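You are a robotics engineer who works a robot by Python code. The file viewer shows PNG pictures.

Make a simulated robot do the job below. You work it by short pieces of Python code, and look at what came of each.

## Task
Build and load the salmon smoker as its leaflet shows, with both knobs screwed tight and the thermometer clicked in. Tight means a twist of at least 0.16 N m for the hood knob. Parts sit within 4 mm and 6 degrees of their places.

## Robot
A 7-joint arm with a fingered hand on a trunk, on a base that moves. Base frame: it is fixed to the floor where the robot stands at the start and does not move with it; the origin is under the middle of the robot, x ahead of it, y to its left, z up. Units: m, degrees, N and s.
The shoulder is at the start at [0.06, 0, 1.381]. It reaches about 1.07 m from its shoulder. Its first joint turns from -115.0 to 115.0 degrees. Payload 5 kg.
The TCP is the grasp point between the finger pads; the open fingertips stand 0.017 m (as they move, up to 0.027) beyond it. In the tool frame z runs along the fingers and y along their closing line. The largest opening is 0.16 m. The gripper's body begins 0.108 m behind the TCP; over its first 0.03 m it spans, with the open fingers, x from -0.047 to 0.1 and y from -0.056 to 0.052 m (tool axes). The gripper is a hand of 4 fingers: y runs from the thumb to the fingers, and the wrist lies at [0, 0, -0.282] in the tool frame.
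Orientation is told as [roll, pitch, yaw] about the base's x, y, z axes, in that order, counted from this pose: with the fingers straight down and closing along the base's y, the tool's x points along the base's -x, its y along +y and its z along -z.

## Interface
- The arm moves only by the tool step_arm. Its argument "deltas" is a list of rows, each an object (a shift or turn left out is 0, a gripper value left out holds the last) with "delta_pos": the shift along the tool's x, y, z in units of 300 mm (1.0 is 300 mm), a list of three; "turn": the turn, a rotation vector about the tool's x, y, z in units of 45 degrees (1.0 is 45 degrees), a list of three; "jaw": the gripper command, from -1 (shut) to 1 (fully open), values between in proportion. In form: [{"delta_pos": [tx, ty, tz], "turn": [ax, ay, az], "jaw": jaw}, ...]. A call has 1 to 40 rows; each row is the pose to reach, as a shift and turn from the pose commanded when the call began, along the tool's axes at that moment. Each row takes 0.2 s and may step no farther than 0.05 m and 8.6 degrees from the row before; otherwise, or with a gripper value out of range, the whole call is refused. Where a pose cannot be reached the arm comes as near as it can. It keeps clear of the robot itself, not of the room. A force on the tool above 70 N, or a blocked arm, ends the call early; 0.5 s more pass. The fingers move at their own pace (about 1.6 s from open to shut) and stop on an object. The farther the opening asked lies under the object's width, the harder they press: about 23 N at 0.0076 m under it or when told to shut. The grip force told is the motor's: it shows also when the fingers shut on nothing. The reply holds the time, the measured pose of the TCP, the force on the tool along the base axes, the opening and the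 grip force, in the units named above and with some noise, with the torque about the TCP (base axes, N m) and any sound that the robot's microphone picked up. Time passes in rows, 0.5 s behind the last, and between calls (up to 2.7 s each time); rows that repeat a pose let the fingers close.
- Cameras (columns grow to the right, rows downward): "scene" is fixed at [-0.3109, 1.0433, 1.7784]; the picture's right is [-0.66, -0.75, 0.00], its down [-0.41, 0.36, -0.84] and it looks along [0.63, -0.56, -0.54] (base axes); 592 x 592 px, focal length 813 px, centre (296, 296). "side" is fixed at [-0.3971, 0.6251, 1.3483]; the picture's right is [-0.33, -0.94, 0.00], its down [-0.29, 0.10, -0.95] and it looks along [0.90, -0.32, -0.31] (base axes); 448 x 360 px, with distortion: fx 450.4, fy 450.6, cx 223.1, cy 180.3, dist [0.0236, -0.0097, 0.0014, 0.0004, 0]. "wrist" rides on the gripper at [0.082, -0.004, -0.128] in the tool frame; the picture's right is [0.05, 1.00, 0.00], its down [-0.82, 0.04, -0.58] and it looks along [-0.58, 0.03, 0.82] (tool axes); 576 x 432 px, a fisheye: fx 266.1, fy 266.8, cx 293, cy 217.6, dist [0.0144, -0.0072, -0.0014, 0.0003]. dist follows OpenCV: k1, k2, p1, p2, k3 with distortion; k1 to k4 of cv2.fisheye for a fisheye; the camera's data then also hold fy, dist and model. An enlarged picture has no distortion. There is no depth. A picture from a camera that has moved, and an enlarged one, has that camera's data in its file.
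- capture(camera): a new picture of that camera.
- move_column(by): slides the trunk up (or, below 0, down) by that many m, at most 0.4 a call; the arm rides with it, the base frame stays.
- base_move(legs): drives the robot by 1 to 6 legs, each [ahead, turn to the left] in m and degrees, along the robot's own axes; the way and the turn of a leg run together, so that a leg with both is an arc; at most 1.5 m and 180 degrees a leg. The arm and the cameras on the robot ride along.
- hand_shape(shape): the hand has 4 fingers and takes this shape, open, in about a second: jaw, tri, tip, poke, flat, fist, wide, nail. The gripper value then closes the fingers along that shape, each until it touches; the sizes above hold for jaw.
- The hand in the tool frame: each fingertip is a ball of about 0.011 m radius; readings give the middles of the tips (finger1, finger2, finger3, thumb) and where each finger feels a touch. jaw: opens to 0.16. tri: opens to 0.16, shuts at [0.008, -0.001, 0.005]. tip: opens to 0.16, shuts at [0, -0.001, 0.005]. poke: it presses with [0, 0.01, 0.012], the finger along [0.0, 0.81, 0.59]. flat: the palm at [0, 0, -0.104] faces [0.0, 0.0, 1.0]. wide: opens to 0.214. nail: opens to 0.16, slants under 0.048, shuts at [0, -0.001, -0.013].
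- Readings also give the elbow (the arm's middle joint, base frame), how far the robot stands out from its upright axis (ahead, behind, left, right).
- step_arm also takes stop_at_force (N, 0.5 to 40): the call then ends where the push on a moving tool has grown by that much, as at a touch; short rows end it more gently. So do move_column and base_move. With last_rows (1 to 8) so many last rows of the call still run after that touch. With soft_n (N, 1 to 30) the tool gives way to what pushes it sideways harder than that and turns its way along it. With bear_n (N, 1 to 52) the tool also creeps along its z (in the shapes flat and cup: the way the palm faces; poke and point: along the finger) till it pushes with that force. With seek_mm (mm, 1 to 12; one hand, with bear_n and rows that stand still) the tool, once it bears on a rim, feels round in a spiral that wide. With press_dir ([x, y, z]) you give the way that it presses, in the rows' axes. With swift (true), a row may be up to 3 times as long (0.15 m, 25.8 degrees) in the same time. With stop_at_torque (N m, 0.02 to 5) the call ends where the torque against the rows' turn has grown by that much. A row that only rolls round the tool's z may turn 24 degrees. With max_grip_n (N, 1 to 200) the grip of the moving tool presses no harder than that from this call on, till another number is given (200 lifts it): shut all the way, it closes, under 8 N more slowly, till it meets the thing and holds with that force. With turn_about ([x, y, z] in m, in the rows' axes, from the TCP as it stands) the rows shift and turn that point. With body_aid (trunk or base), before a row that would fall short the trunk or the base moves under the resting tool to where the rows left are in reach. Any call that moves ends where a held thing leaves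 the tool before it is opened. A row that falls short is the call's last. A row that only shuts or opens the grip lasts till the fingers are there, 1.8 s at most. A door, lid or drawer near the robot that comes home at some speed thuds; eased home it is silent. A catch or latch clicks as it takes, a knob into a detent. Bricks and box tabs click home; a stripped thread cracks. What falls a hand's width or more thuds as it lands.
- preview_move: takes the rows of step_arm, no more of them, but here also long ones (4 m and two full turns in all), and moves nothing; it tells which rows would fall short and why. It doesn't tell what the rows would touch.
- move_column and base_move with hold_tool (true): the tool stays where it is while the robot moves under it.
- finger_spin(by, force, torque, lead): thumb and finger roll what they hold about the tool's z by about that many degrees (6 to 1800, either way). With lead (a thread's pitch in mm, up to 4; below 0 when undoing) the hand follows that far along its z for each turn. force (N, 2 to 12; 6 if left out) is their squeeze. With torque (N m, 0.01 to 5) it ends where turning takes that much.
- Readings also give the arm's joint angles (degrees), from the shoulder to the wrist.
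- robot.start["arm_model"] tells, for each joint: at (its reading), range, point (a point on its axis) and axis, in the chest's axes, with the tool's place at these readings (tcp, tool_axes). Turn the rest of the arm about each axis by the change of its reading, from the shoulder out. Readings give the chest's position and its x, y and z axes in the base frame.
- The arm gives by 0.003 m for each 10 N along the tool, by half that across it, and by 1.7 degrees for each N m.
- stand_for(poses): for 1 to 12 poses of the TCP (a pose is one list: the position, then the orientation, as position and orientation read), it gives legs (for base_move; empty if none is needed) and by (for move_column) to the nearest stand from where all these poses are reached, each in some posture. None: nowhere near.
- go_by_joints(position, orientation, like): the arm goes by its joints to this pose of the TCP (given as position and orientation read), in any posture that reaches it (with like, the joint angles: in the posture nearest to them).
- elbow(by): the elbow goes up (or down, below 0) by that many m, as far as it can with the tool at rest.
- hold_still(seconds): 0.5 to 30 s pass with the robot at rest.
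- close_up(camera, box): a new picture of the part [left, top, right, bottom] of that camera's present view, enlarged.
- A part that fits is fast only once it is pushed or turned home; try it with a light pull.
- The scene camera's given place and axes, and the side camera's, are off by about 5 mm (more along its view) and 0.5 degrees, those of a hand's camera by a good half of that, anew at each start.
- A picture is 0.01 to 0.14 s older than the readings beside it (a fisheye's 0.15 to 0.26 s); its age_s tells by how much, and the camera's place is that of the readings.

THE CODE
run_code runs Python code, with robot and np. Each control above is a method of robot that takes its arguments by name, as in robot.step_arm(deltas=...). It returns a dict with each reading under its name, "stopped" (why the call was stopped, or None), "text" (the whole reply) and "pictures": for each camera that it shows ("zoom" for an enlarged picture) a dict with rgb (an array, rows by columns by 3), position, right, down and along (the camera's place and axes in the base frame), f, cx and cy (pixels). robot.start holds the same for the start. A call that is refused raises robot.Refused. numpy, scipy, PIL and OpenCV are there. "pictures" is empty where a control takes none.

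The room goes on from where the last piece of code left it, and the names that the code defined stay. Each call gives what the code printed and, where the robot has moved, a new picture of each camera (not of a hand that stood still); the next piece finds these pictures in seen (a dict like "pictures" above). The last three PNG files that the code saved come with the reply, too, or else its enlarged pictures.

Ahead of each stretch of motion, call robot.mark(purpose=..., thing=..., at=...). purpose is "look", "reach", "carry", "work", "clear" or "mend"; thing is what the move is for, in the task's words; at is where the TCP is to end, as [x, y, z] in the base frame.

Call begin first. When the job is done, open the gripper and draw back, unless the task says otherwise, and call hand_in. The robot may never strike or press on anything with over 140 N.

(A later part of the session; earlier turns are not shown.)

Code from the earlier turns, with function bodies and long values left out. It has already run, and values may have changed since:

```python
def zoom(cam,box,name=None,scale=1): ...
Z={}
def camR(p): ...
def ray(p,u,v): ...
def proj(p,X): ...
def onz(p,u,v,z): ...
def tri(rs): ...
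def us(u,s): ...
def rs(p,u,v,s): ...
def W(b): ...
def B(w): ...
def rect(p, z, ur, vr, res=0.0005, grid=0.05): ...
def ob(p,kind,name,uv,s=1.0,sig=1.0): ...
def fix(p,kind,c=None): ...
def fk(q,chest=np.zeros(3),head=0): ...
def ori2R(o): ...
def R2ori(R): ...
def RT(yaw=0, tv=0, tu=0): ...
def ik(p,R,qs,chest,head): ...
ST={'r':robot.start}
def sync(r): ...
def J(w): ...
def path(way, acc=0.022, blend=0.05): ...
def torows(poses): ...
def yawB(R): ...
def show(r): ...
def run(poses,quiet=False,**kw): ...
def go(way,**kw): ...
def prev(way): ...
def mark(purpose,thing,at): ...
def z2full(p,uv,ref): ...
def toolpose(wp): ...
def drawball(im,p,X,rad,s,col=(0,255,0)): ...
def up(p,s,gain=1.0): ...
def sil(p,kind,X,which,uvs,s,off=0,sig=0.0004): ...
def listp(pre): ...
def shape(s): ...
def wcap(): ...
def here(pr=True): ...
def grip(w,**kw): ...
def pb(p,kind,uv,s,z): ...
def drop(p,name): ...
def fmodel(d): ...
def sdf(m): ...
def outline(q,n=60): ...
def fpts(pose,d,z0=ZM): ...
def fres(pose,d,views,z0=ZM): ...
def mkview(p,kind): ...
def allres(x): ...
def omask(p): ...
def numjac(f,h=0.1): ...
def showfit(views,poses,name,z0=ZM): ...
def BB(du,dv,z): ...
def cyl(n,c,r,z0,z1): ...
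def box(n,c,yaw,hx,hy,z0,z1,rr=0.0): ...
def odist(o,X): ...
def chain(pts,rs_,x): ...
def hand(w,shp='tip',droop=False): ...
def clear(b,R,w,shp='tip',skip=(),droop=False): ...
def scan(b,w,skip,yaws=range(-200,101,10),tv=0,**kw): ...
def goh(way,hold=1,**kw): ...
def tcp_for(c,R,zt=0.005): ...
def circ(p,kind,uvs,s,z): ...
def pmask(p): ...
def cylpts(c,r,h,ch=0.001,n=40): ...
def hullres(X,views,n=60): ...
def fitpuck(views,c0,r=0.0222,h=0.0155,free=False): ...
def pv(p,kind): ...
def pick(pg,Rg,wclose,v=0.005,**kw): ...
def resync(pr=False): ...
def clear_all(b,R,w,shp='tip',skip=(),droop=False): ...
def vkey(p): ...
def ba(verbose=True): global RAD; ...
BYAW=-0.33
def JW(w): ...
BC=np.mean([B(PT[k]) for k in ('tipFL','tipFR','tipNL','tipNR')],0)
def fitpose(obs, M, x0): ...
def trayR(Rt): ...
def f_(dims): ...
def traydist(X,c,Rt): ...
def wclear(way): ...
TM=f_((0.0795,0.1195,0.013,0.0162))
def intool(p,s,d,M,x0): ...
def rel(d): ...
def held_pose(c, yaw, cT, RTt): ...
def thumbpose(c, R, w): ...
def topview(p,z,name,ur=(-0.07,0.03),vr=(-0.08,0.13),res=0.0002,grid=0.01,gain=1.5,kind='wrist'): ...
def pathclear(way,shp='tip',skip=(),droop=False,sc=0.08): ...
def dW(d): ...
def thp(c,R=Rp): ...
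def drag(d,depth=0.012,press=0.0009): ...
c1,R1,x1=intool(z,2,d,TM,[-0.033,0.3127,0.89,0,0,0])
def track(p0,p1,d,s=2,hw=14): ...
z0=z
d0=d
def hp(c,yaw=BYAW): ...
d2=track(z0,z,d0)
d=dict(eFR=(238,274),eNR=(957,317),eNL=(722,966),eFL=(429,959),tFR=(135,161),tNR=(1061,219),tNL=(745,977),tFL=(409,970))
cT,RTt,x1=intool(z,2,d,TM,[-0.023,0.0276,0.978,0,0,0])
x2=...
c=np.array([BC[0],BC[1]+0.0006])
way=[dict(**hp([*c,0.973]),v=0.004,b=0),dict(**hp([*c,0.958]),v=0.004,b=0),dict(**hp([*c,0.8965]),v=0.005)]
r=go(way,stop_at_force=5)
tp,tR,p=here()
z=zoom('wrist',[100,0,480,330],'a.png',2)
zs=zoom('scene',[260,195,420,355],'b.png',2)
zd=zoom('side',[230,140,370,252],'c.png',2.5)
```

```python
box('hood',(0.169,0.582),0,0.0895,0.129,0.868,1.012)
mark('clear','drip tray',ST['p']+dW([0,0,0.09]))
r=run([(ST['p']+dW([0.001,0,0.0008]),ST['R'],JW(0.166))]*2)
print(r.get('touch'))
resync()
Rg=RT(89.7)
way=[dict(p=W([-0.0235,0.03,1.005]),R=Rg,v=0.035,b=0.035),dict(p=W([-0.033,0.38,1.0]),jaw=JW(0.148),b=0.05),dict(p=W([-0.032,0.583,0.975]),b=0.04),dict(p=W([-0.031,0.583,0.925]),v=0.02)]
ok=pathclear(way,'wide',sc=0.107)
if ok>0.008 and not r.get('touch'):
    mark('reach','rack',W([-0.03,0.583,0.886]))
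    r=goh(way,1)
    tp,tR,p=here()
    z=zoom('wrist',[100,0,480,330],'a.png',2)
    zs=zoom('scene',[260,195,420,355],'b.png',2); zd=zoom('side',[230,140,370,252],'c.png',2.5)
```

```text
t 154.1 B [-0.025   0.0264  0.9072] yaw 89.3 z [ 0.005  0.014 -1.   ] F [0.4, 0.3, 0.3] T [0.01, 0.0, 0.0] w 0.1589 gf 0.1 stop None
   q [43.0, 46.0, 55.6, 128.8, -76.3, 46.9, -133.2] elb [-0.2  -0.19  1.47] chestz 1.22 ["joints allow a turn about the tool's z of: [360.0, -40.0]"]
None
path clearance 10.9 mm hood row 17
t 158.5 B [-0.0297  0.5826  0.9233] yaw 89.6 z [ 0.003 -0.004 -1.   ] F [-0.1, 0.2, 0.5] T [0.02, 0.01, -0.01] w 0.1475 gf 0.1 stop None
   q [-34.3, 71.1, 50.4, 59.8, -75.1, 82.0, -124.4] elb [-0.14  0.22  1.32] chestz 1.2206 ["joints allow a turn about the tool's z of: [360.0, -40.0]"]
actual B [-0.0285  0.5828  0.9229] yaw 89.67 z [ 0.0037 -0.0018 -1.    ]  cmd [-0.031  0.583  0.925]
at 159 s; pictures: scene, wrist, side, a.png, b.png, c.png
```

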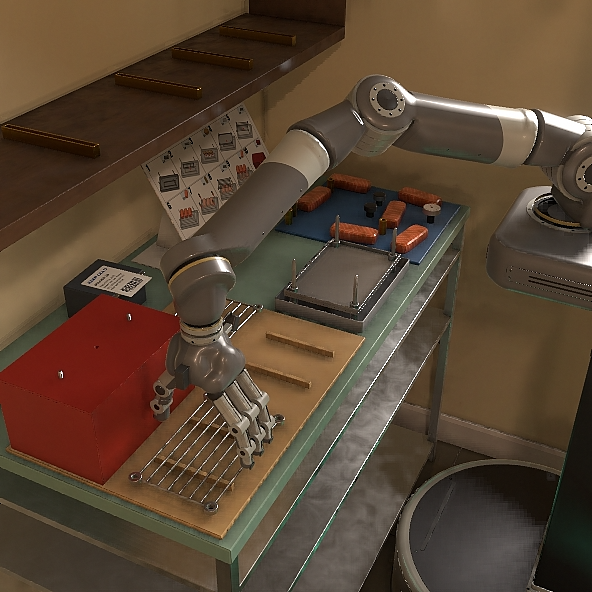

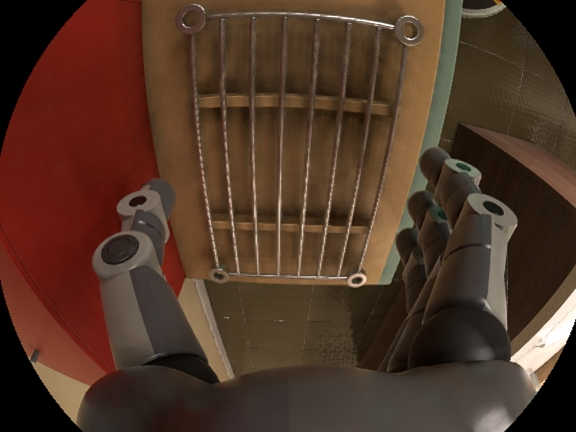

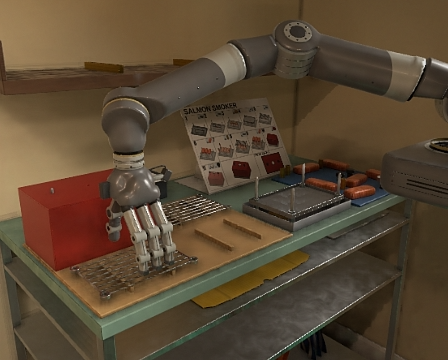

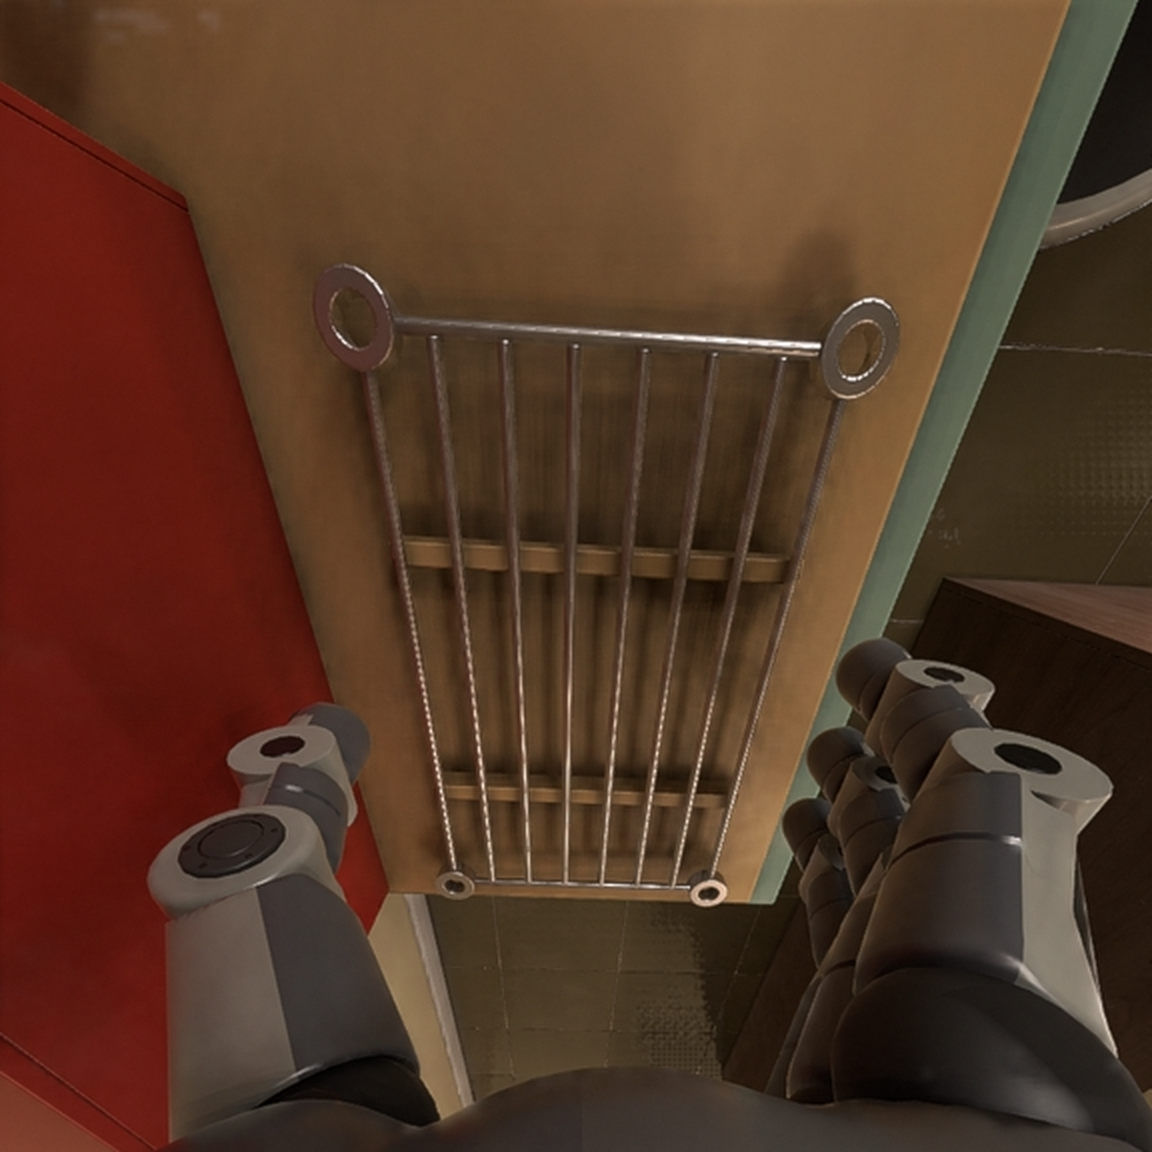

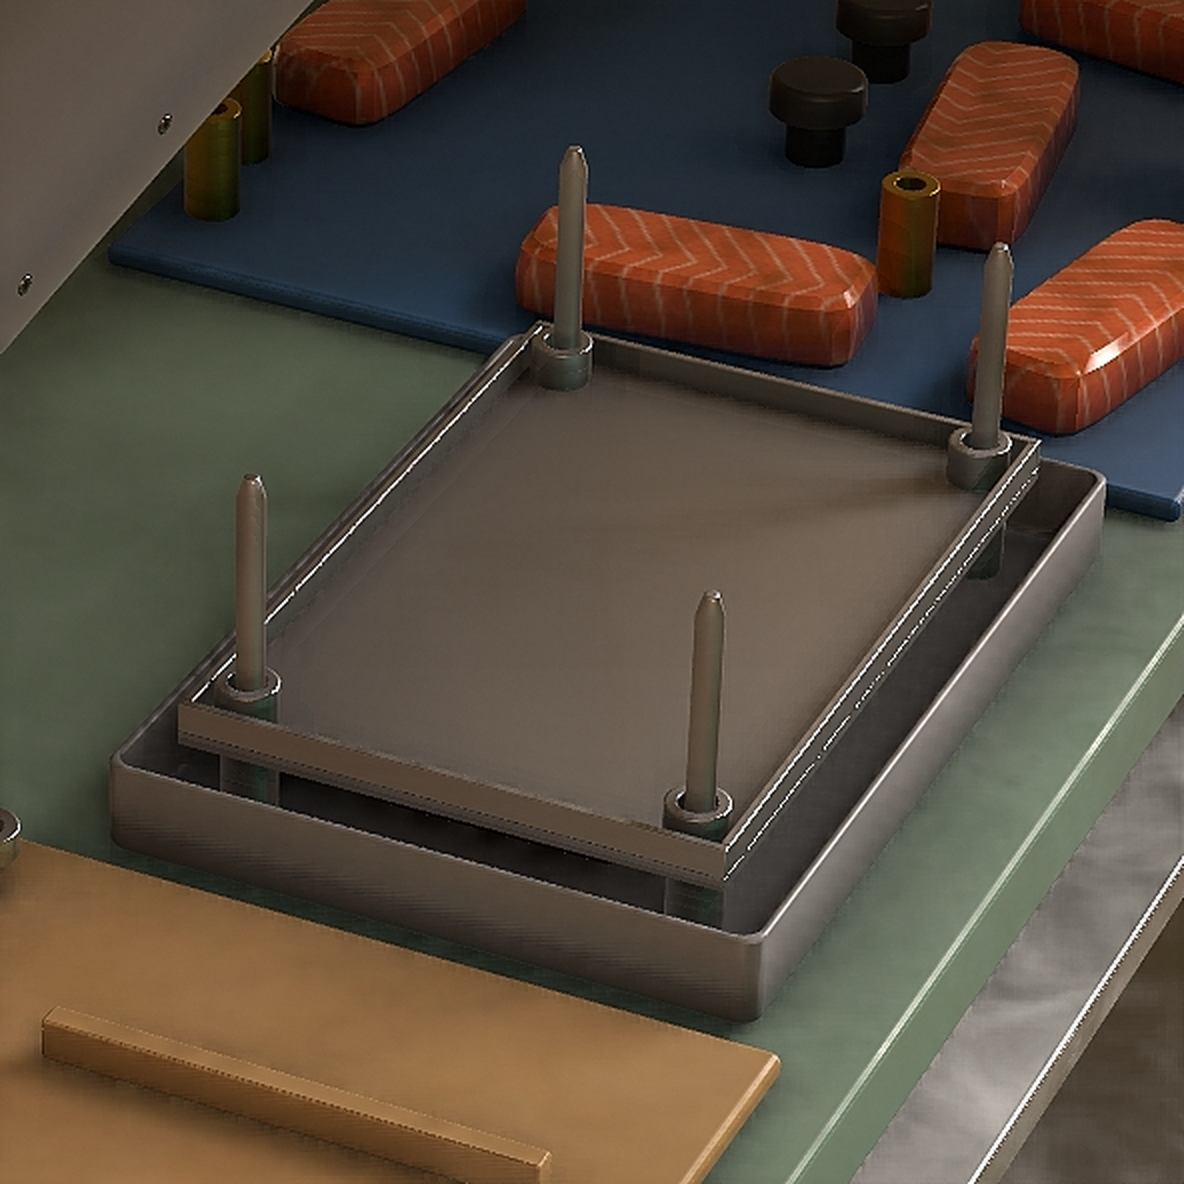

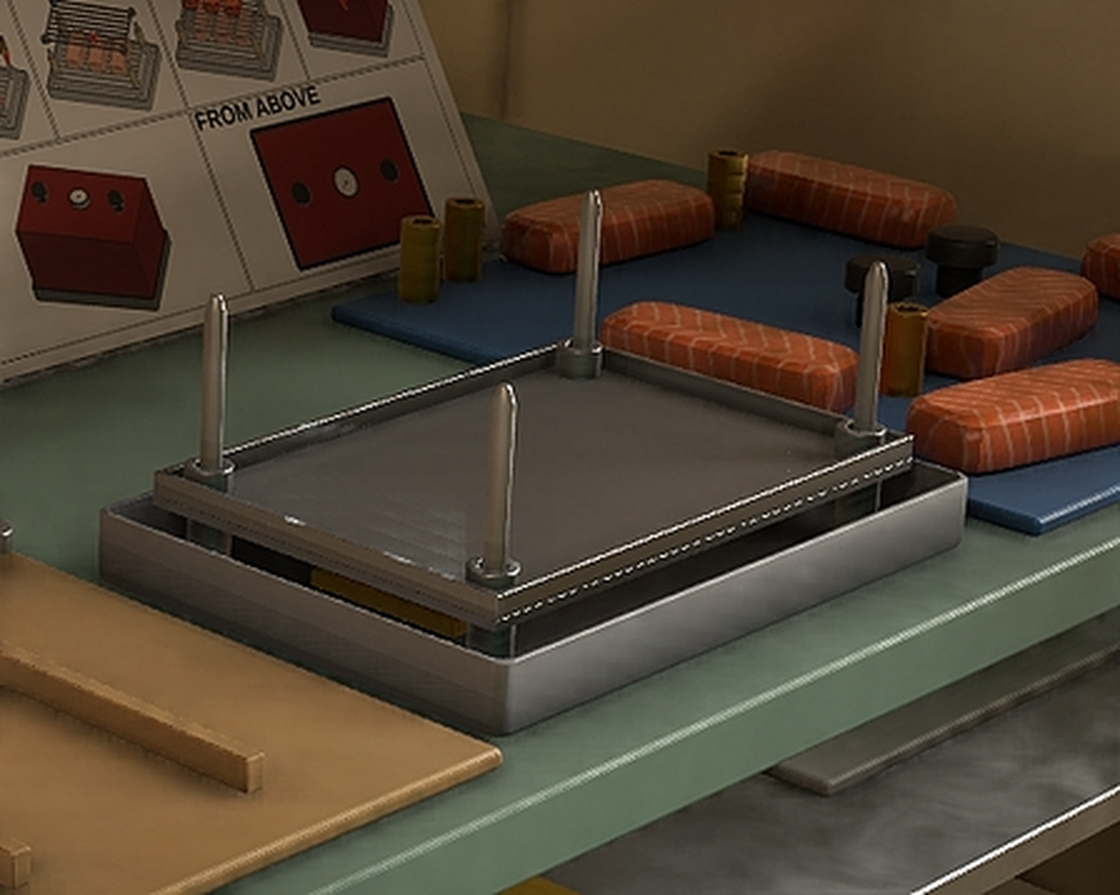

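```python
Z['r1']=z; Z['dtS']=zs; Z['dtD']=zd
xd=fitpose([(zs,'scene',2,dict(tFL=(178,704),tNL=(725,849),bNL=(724,883),bFL=(179,741),tNR=(1041,439),tFR=(541,321))),(zd,'side',2.5,dict(tFL=(154,473),tNL=(499,596),bNL=(499,627),tNR=(914,437),bFL=(155,503)))],TM,[BC[0],BC[1],0.89,0,0,0]); print('tray',xd[:3],np.degrees(xd[3:]))
RM={k:(v[0],v[1],0.0) for k,v in TM.items() if k[0]=='e'}
dr=dict(eFR=(353,317),eNR=(861,348),eNL=(708,892),eFL=(455,886))
xr=fitpose([(z,'wrist',2,dr)],RM,[-0.029,0.583,0.886,0,0,0]); print('rack',xr[:3],np.degrees(xr[3:]))
for n,uv in dict(farrod=(403,560),nearrod=(793,570),farrod2=(443,790),nearrod2=(731,797),bat1=(600,547),bat1b=(600,560),bat2=(590,790),hoodNR=(188,208)).items(): print(n,[pb(z,'wrist',uv,2,h) for h in (0.8815,0.868)])
zs=zoom('scene',[120,400,240,520],'b.png',2); zd=zoom('side',[65,235,165,315],'c.png',2.5)
topview(z,0.8815,'a.png',(-0.13,0.07),(0.45,0.72),0.00025)
```

```text
res mm [ 0.7 -0.6  0.  -0.6 -0.3  1.4  0.5  0.3 -0.1  0.1 -0.2  0.3  1.  -0.8 -0.3 -0.9 -0.9  0.9 -0.5 -0.5  0.4  0.6]
tray [-0.0219  0.0278  0.8893] [ 0.1758  0.2708 -0.2721]
res mm [-0.1 -0.2 -0.1  0.2  0.1  0.1  0.1 -0.1]
rack [-0.0281  0.5818  0.8858] [-0.1835 -0.4734 -0.3209]
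farrod [array([0.0372, 0.5334, 0.8815]), array([0.0421, 0.536 , 0.868 ])]
nearrod [array([-0.094 ,  0.5313,  0.8815]), array([-0.0995,  0.5337,  0.868 ])]
farrod2 [array([0.0375, 0.6292, 0.8815]), array([0.0424, 0.6394, 0.868 ])]
nearrod2 [array([-0.0934,  0.6279,  0.8815]), array([-0.0989,  0.638 ,  0.868 ])]
bat1 [array([-0.0284,  0.5268,  0.8815]), array([-0.0287,  0.5289,  0.868 ])]
bat1b [array([-0.0286,  0.5308,  0.8815]), array([-0.0289,  0.5332,  0.868 ])]
bat2 [array([-0.0289,  0.6265,  0.8815]), array([-0.0292,  0.6365,  0.868 ])]
hoodNR [array([0.0737, 0.4573, 0.8815]), array([0.0815, 0.4539, 0.868 ])]
at 159 s; pictures: b.png, c.png, a.png
```

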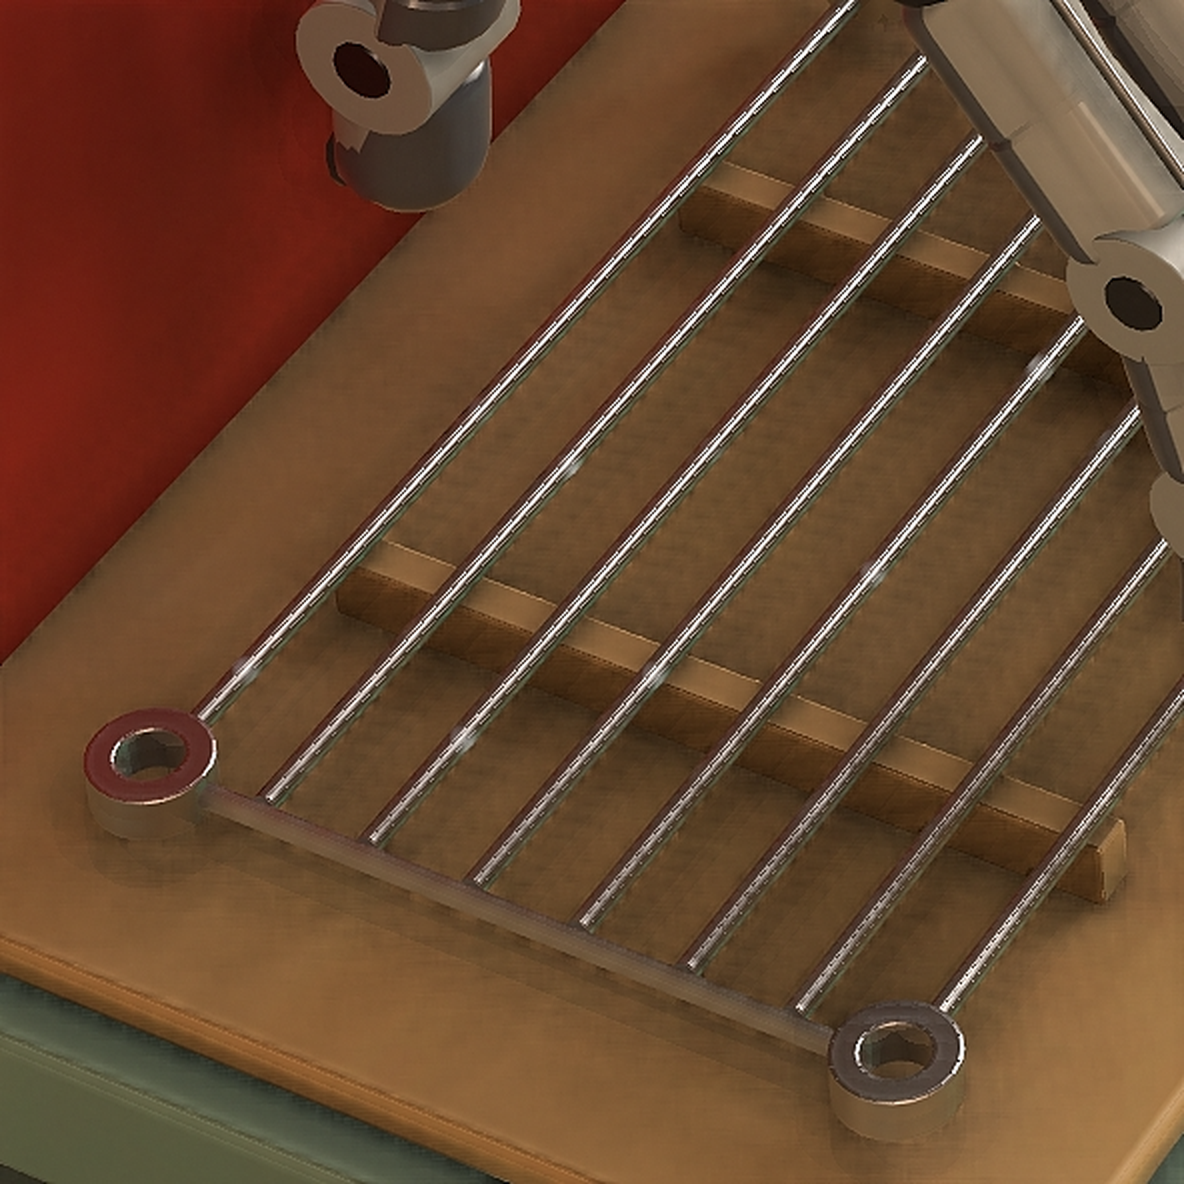

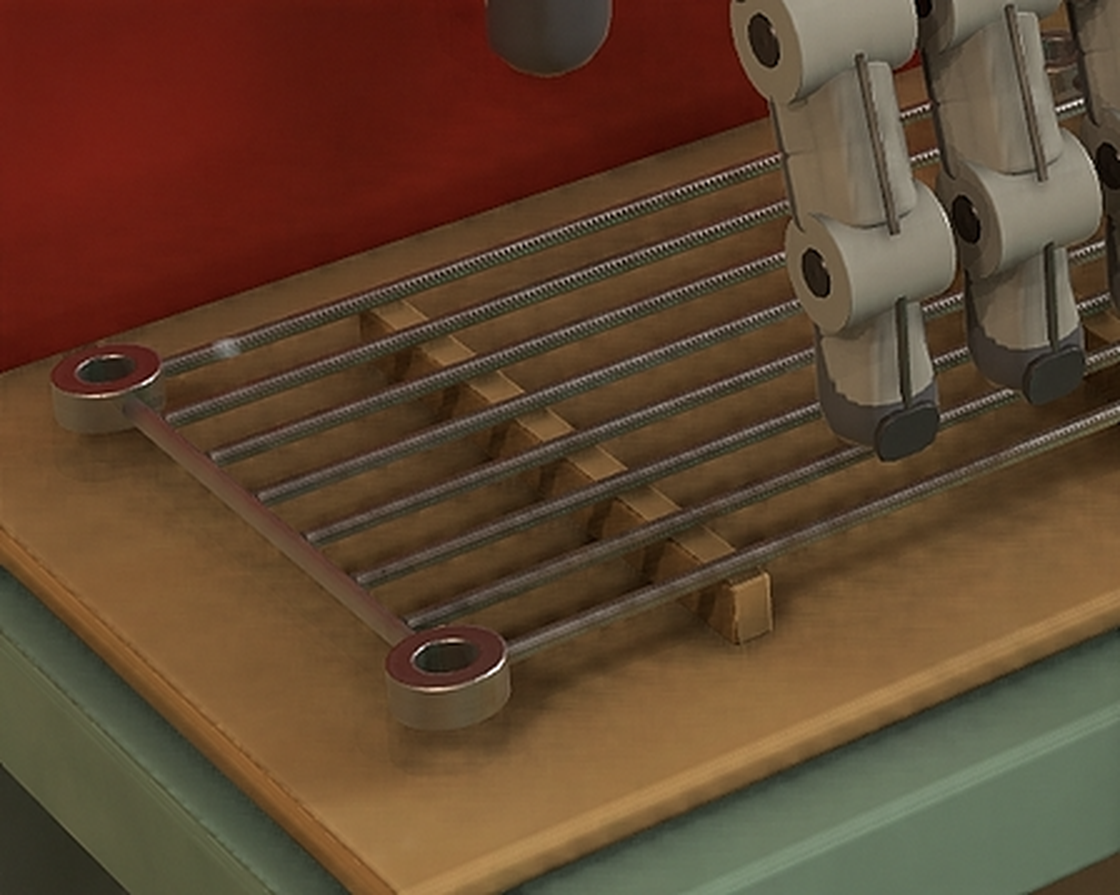

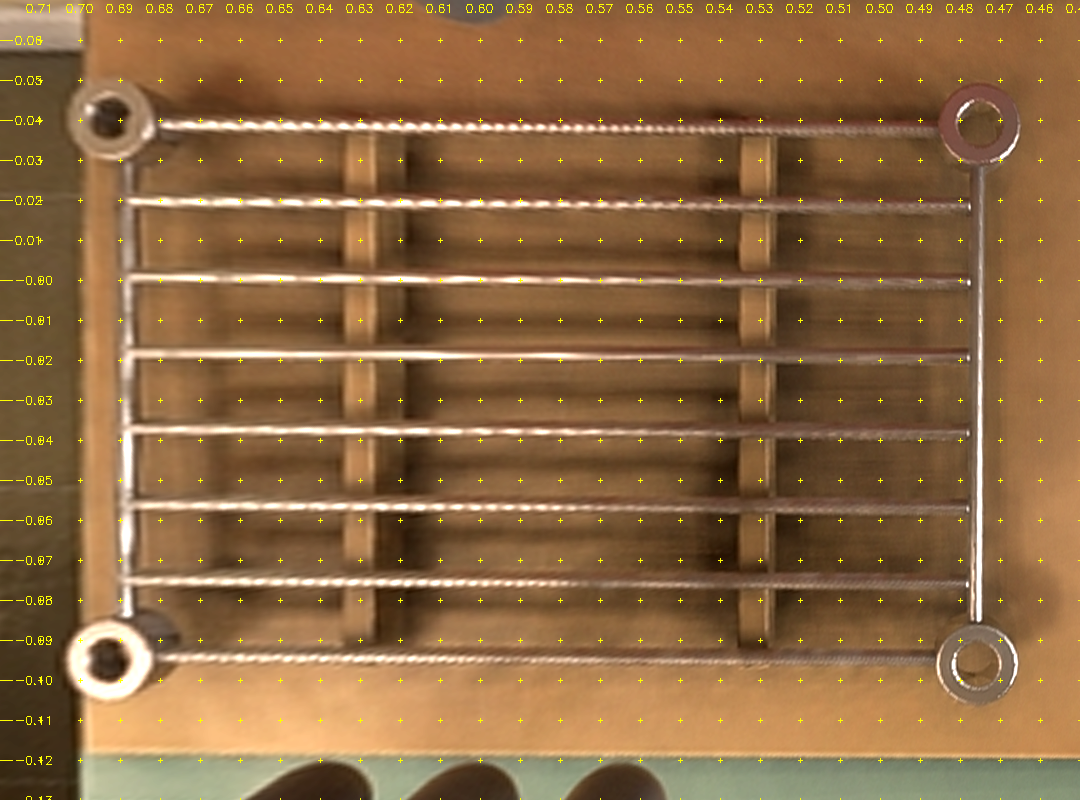

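```python
resync()
pg=W([-0.0281,0.5818,0.8855]); Rg=RT(89.68)
r=go([dict(p=pg+dW([0,0,0.016]),R=Rg,jaw=JW(0.142),v=0.012,b=0.005),dict(p=pg,v=0.005)],stop_at_force=5)
tp,tR,p=here(); print(r['fingertips'],r.get('touch'))
z=zoom('wrist',[100,0,480,330],'a.png',2)
zd=zoom('side',[95,215,195,295],'c.png',2.5)
```

```text
t 160.5 B [-0.0289  0.5806  0.8841] yaw 89.6 z [ 0.002 -0.004 -1.   ] F [0.9, -0.3, 0.1] T [-0.03, 0.06, 0.03] w 0.1426 gf 0.1 stop None
   q [-34.7, 74.1, 49.3, 59.4, -75.1, 78.6, -123.0] elb [-0.13  0.23  1.3 ] chestz 1.2206 ["joints allow a turn about the tool's z of: [350.0, -50.0]"]
actual B [-0.0291  0.5817  0.8858] yaw 89.68 z [ 0.0013 -0.0007 -1.    ]  cmd [-0.0281  0.5818  0.8855]
[[0.0301, 0.0809, 0.0056], [0.0003, 0.0823, 0.0075], [-0.0307, 0.0812, 0.0064], [-0.0007, -0.0842, 0.0042]] None
at 160 s; pictures: scene, wrist, side, a.png, c.png
```

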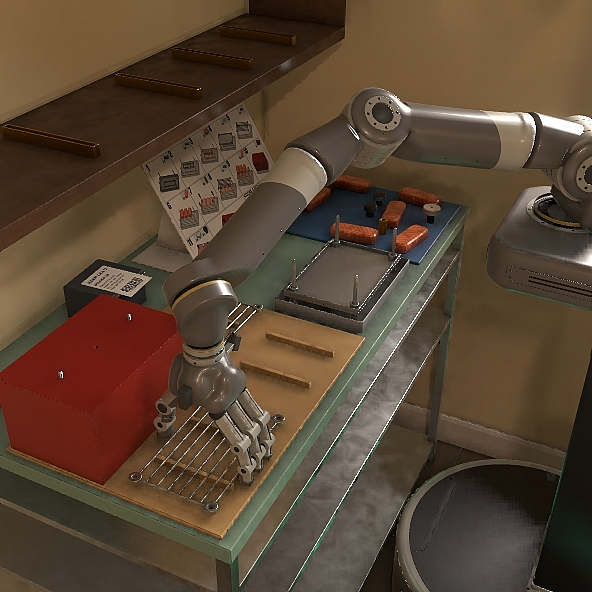

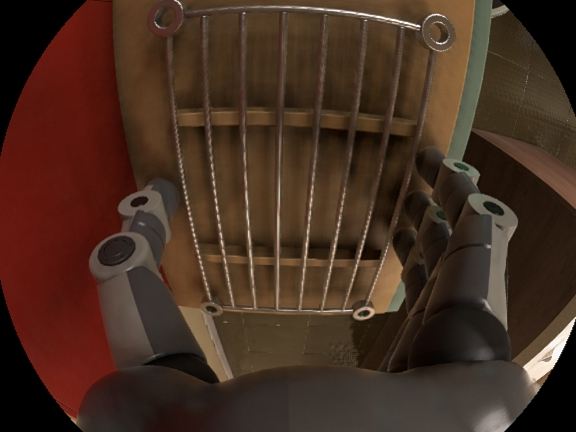

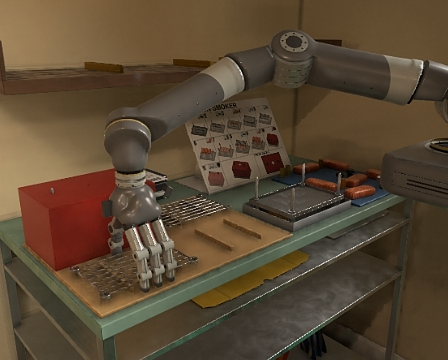

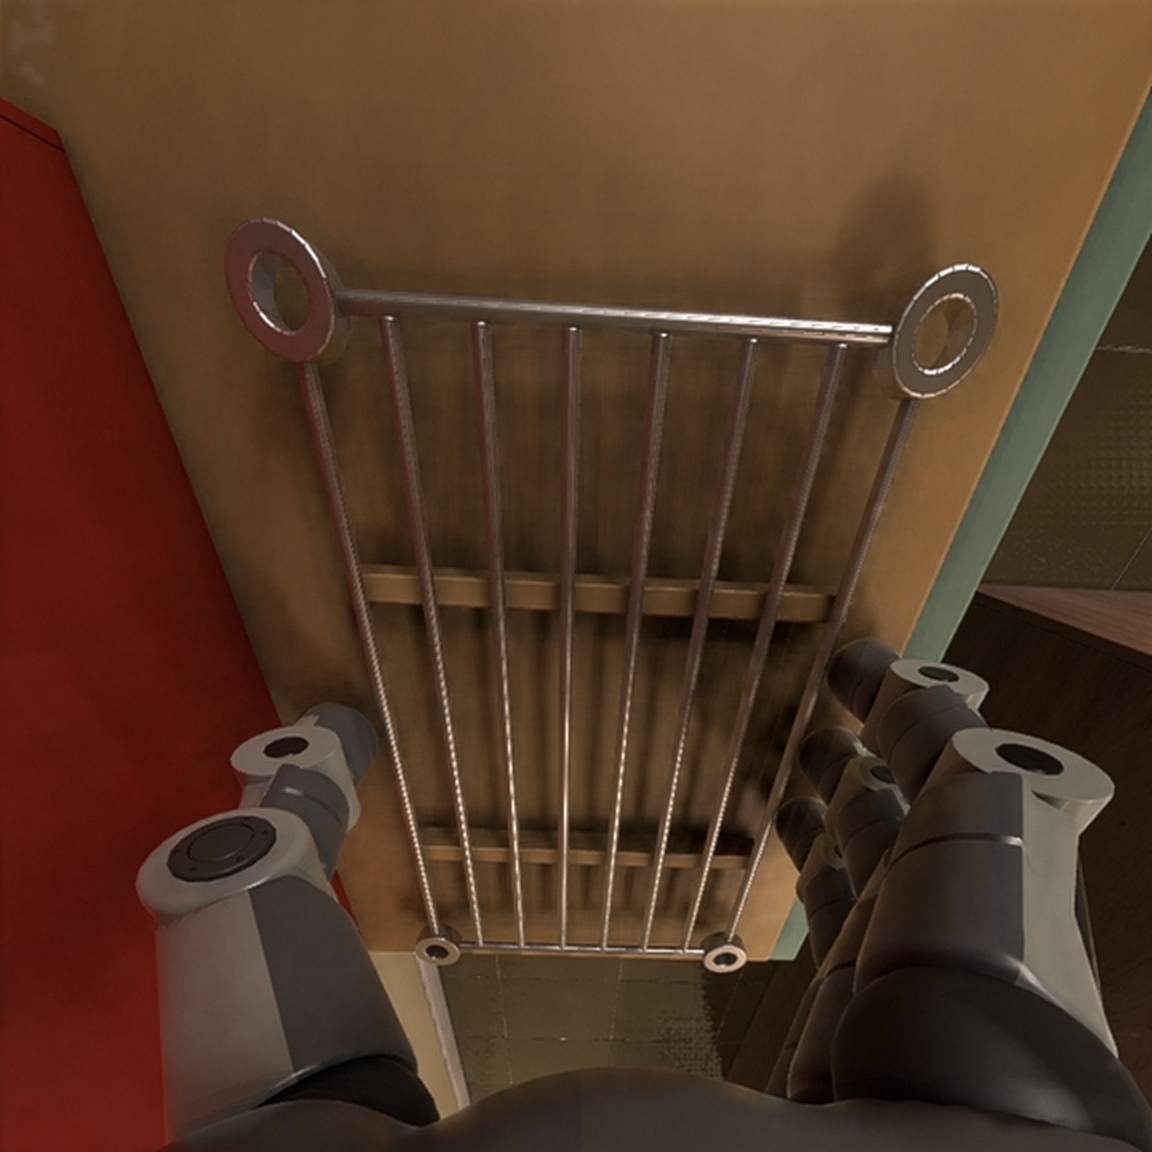

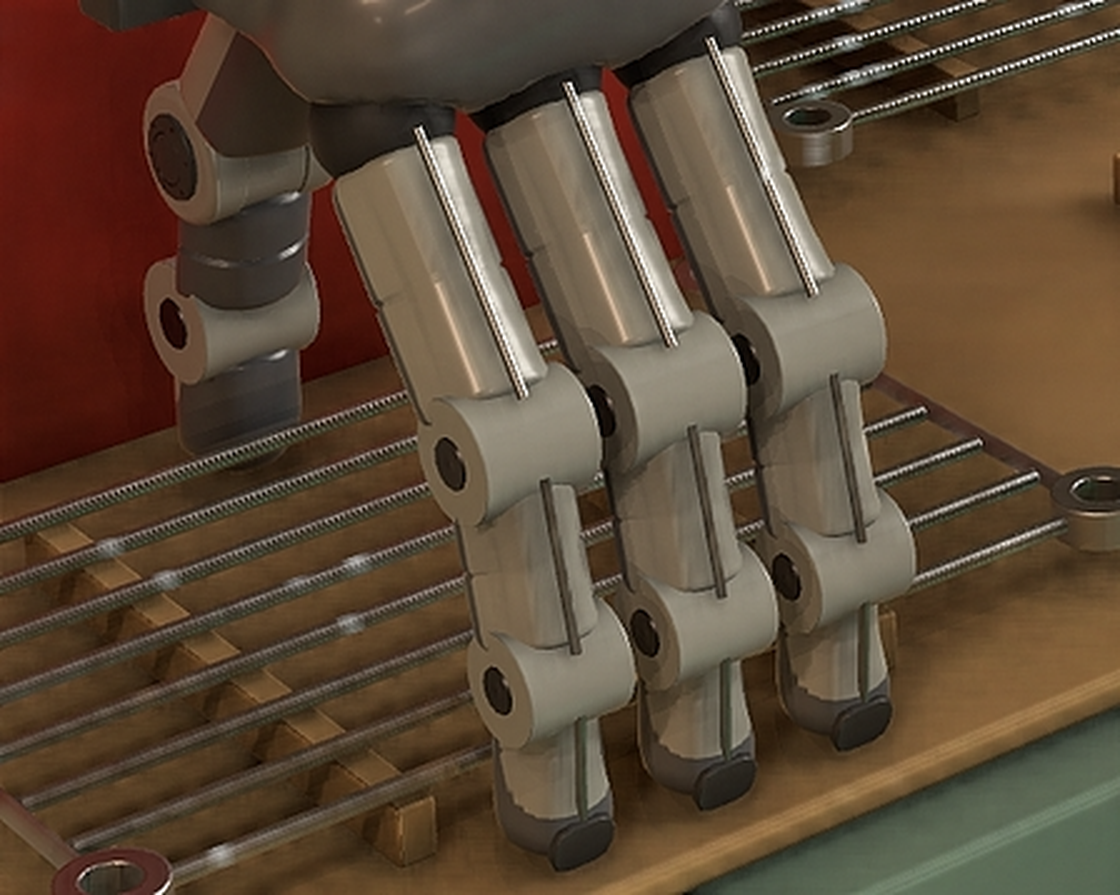

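```python
dr=dict(eFR=(280,290),eNR=(946,331),eNL=(725,958),eFL=(437,951))
print(intool(z,2,dr,RM,xr)[0])
p1=ST['p']+dW([0.0005,0,0.0])
r=run([(p1,ST['R'],JW(0.138)),(p1,ST['R'],-1),(p1,ST['R'],-1)],max_grip_n=10)
print(r['fingertips'],r.get('touch'))
mark('carry','rack',W([BC[0],BC[1],0.92]))
r=goh([dict(p=p1+dW([0,0,0.012]),v=0.005)],2)
print(r['fingertips'],r.get('touch'))
tp,tR,p=here()
z=zoom('wrist',[100,0,480,330],'a.png',2)
```

```text
res mm [-0.1 -0.2 -0.1  0.1 -0.   0.1  0.2 -0. ]
[-0.0011  0.0001  0.0001]
t 161.7 B [-0.0288  0.5808  0.8853] yaw 89.6 z [-0.    -0.002 -1.   ] F [0.0, -0.9, 3.4] T [0.07, -0.13, 0.03] w 0.1357 gf 10.2 stop None
   q [-34.6, 74.1, 49.4, 59.3, -75.0, 78.7, -123.1] elb [-0.13  0.22  1.3 ] chestz 1.2206 ['mean force: [0.1, 0.07, 2.56]', 'touch: [[0.0299, 0.0696, 0.0077], [0.0002, 0.0731, 0.0088], [-0.0309, 0.0728, 0.0083], [-0.0008, -0.0714, 0.0072]]', "joints allow a turn about the tool's z of: [350.0, -50.0]"]
[[0.0298, 0.0766, 0.0068], [-0.0002, 0.0785, 0.0073], [-0.0303, 0.0781, 0.0069], [0.0001, -0.0772, 0.0044]] [[0.0299, 0.0696, 0.0077], [0.0002, 0.0731, 0.0088], [-0.0309, 0.0728, 0.0083], [-0.0008, -0.0714, 0.0072]]
t 162.9 B [-0.0292  0.5831  0.8967] yaw 89.6 z [ 0.002 -0.002 -1.   ] F [0.3, 0.1, -1.3] T [0.0, 0.0, 0.03] w 0.1356 gf 10.0 stop None
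   q [-34.6, 73.1, 49.4, 59.5, -74.6, 79.5, -123.5] elb [-0.13  0.22  1.31] chestz 1.2206 ['mean force: [-0.3, 0.3, -2.12]', 'touch: [[0.03, 0.0694, 0.0044], [0.0005, 0.0688, 0.0054], [-0.0294, 0.0687, 0.0064], [0.0002, -0.0666, 0.0029]]', "joints allow a turn about the tool's z of: [350.0, -50.0]"]
[[0.0298, 0.0766, 0.0068], [-0.0002, 0.0785, 0.0073], [-0.0303, 0.0781, 0.0069], [-0.0005, -0.0784, 0.0045]] [[0.03, 0.0694, 0.0044], [0.0005, 0.0688, 0.0054], [-0.0294, 0.0687, 0.0064], [0.0002, -0.0666, 0.0029]]
actual B [-0.0291  0.5826  0.8966] yaw 89.60 z [ 0.0001 -0.0016 -1.    ]  cmd [-0.0276  0.5818  0.8975]
at 163 s; pictures: scene, wrist, side, a.png
```

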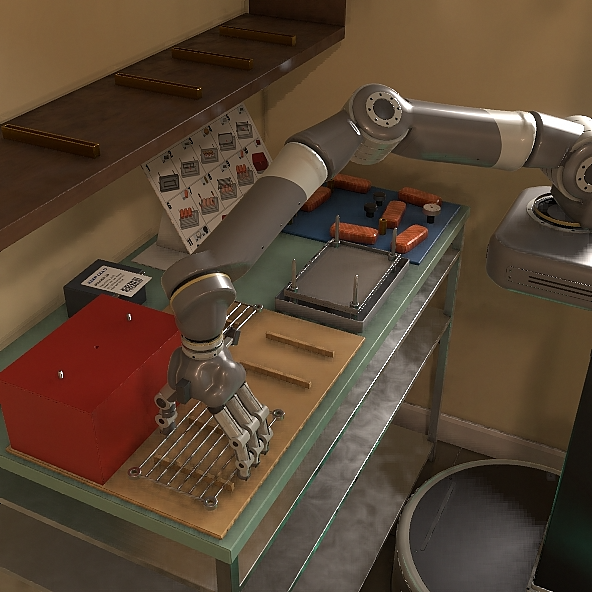

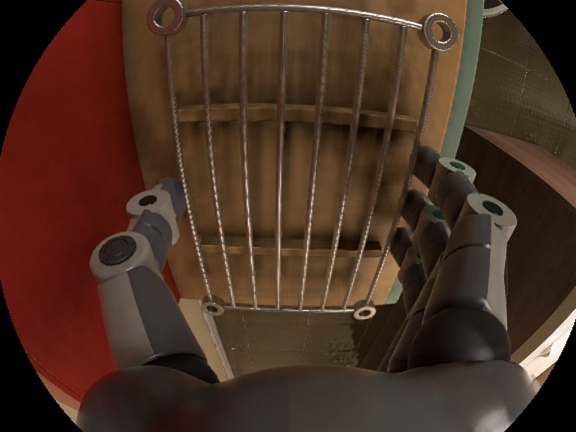

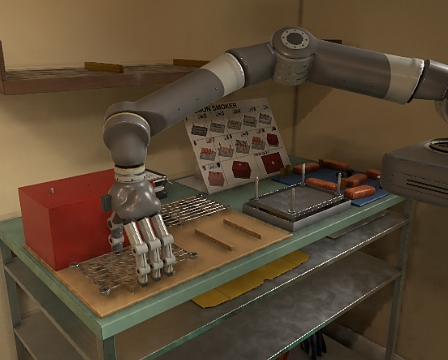

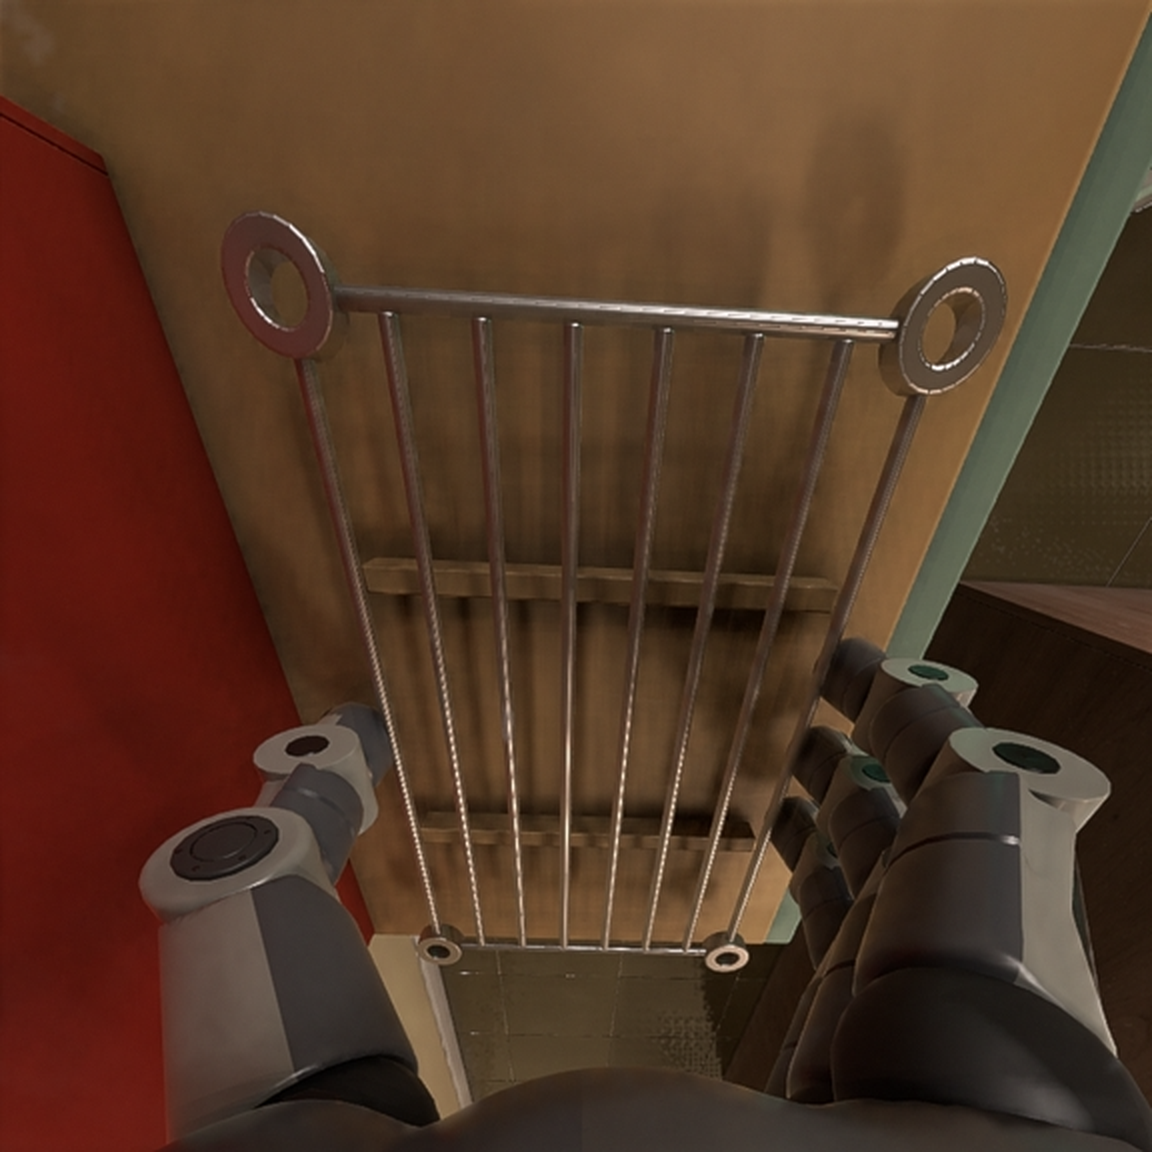

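```python
dr=dict(eFR=(276,286),eNR=(953,326),eNL=(727,958),eFL=(439,951))
cT,RTt,x1=intool(z,2,dr,RM,xr); print(cT,np.degrees(x1[3:]))
z0=z; d0=dr
way=[dict(**hp([-0.034,0.575,1.0],-0.3),v=0.035,b=0.06),dict(**hp([BC[0],BC[1]+0.0005,1.002]),v=0.044,b=0.015),dict(**hp([BC[0],BC[1]+0.0005,0.985]),v=0.01)]
pathclear(way,'wide',sc=0.107)
ps=path(way); print([tuple(B(p_+R_@cT).round(3)) for p_,R_,j in ps][:6])
r=goh(way,1)
tp,tR,p=here(); print(r['fingertips'],r.get('touch'))
z=zoom('wrist',[100,0,480,330],'a.png',2)
print('rack',B(tp+tR@cT))
zs=zoom('scene',[260,195,420,355],'b.png',2); zd=zoom('side',[230,140,370,252],'c.png',2.5)
```

```text
res mm [-0.  -0.1 -0.   0.  -0.   0.   0.1 -0. ]
[-0.0008  0.0006 -0.0008] [-0.4484  0.1337 -0.2247]
path clearance 33.6 mm hood row 0
[(np.float64(-0.029), np.float64(0.581), np.float64(0.921)), (np.float64(-0.031), np.float64(0.577), np.float64(0.955)), (np.float64(-0.033), np.float64(0.562), np.float64(0.985)), (np.float64(-0.033), np.float64(0.524), np.float64(1.0)), (np.float64(-0.032), np.float64(0.481), np.float64(1.0)), (np.float64(-0.031), np.float64(0.438), np.float64(1.001))]
t 166.9 B [-0.0236  0.026   0.9843] yaw 89.5 z [ 0.004  0.003 -1.   ] F [0.3, 0.3, -2.3] T [0.02, -0.02, 0.02] w 0.1355 gf 10.0 stop None
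   q [51.1, 39.2, 67.4, 128.1, -66.6, 55.7, -144.7] elb [-0.25 -0.19  1.51] chestz 1.2204 ['touch: [[0.0306, 0.0692, 0.0052], [-0.0005, 0.0688, 0.0052], [-0.0299, 0.0687, 0.0059], [-0.0002, -0.0669, 0.0039]]', "joints allow a turn about the tool's z of: [360.0, -30.0]"]
actual B [-0.0229  0.0277  0.9828] yaw 89.70 z [ 0.0041  0.0034 -1.    ]  cmd [-0.0223  0.0273  0.9842]
[[0.0298, 0.0766, 0.0068], [-0.0002, 0.0785, 0.0073], [-0.0303, 0.0781, 0.0069], [0.0005, -0.0771, 0.0054]] [[0.0306, 0.0692, 0.0052], [-0.0005, 0.0688, 0.0052], [-0.0299, 0.0687, 0.0059], [-0.0002, -0.0669, 0.0039]]
rack [-0.0235  0.0285  0.9836]
at 167 s; pictures: scene, wrist, side, a.png, b.png, c.png
```

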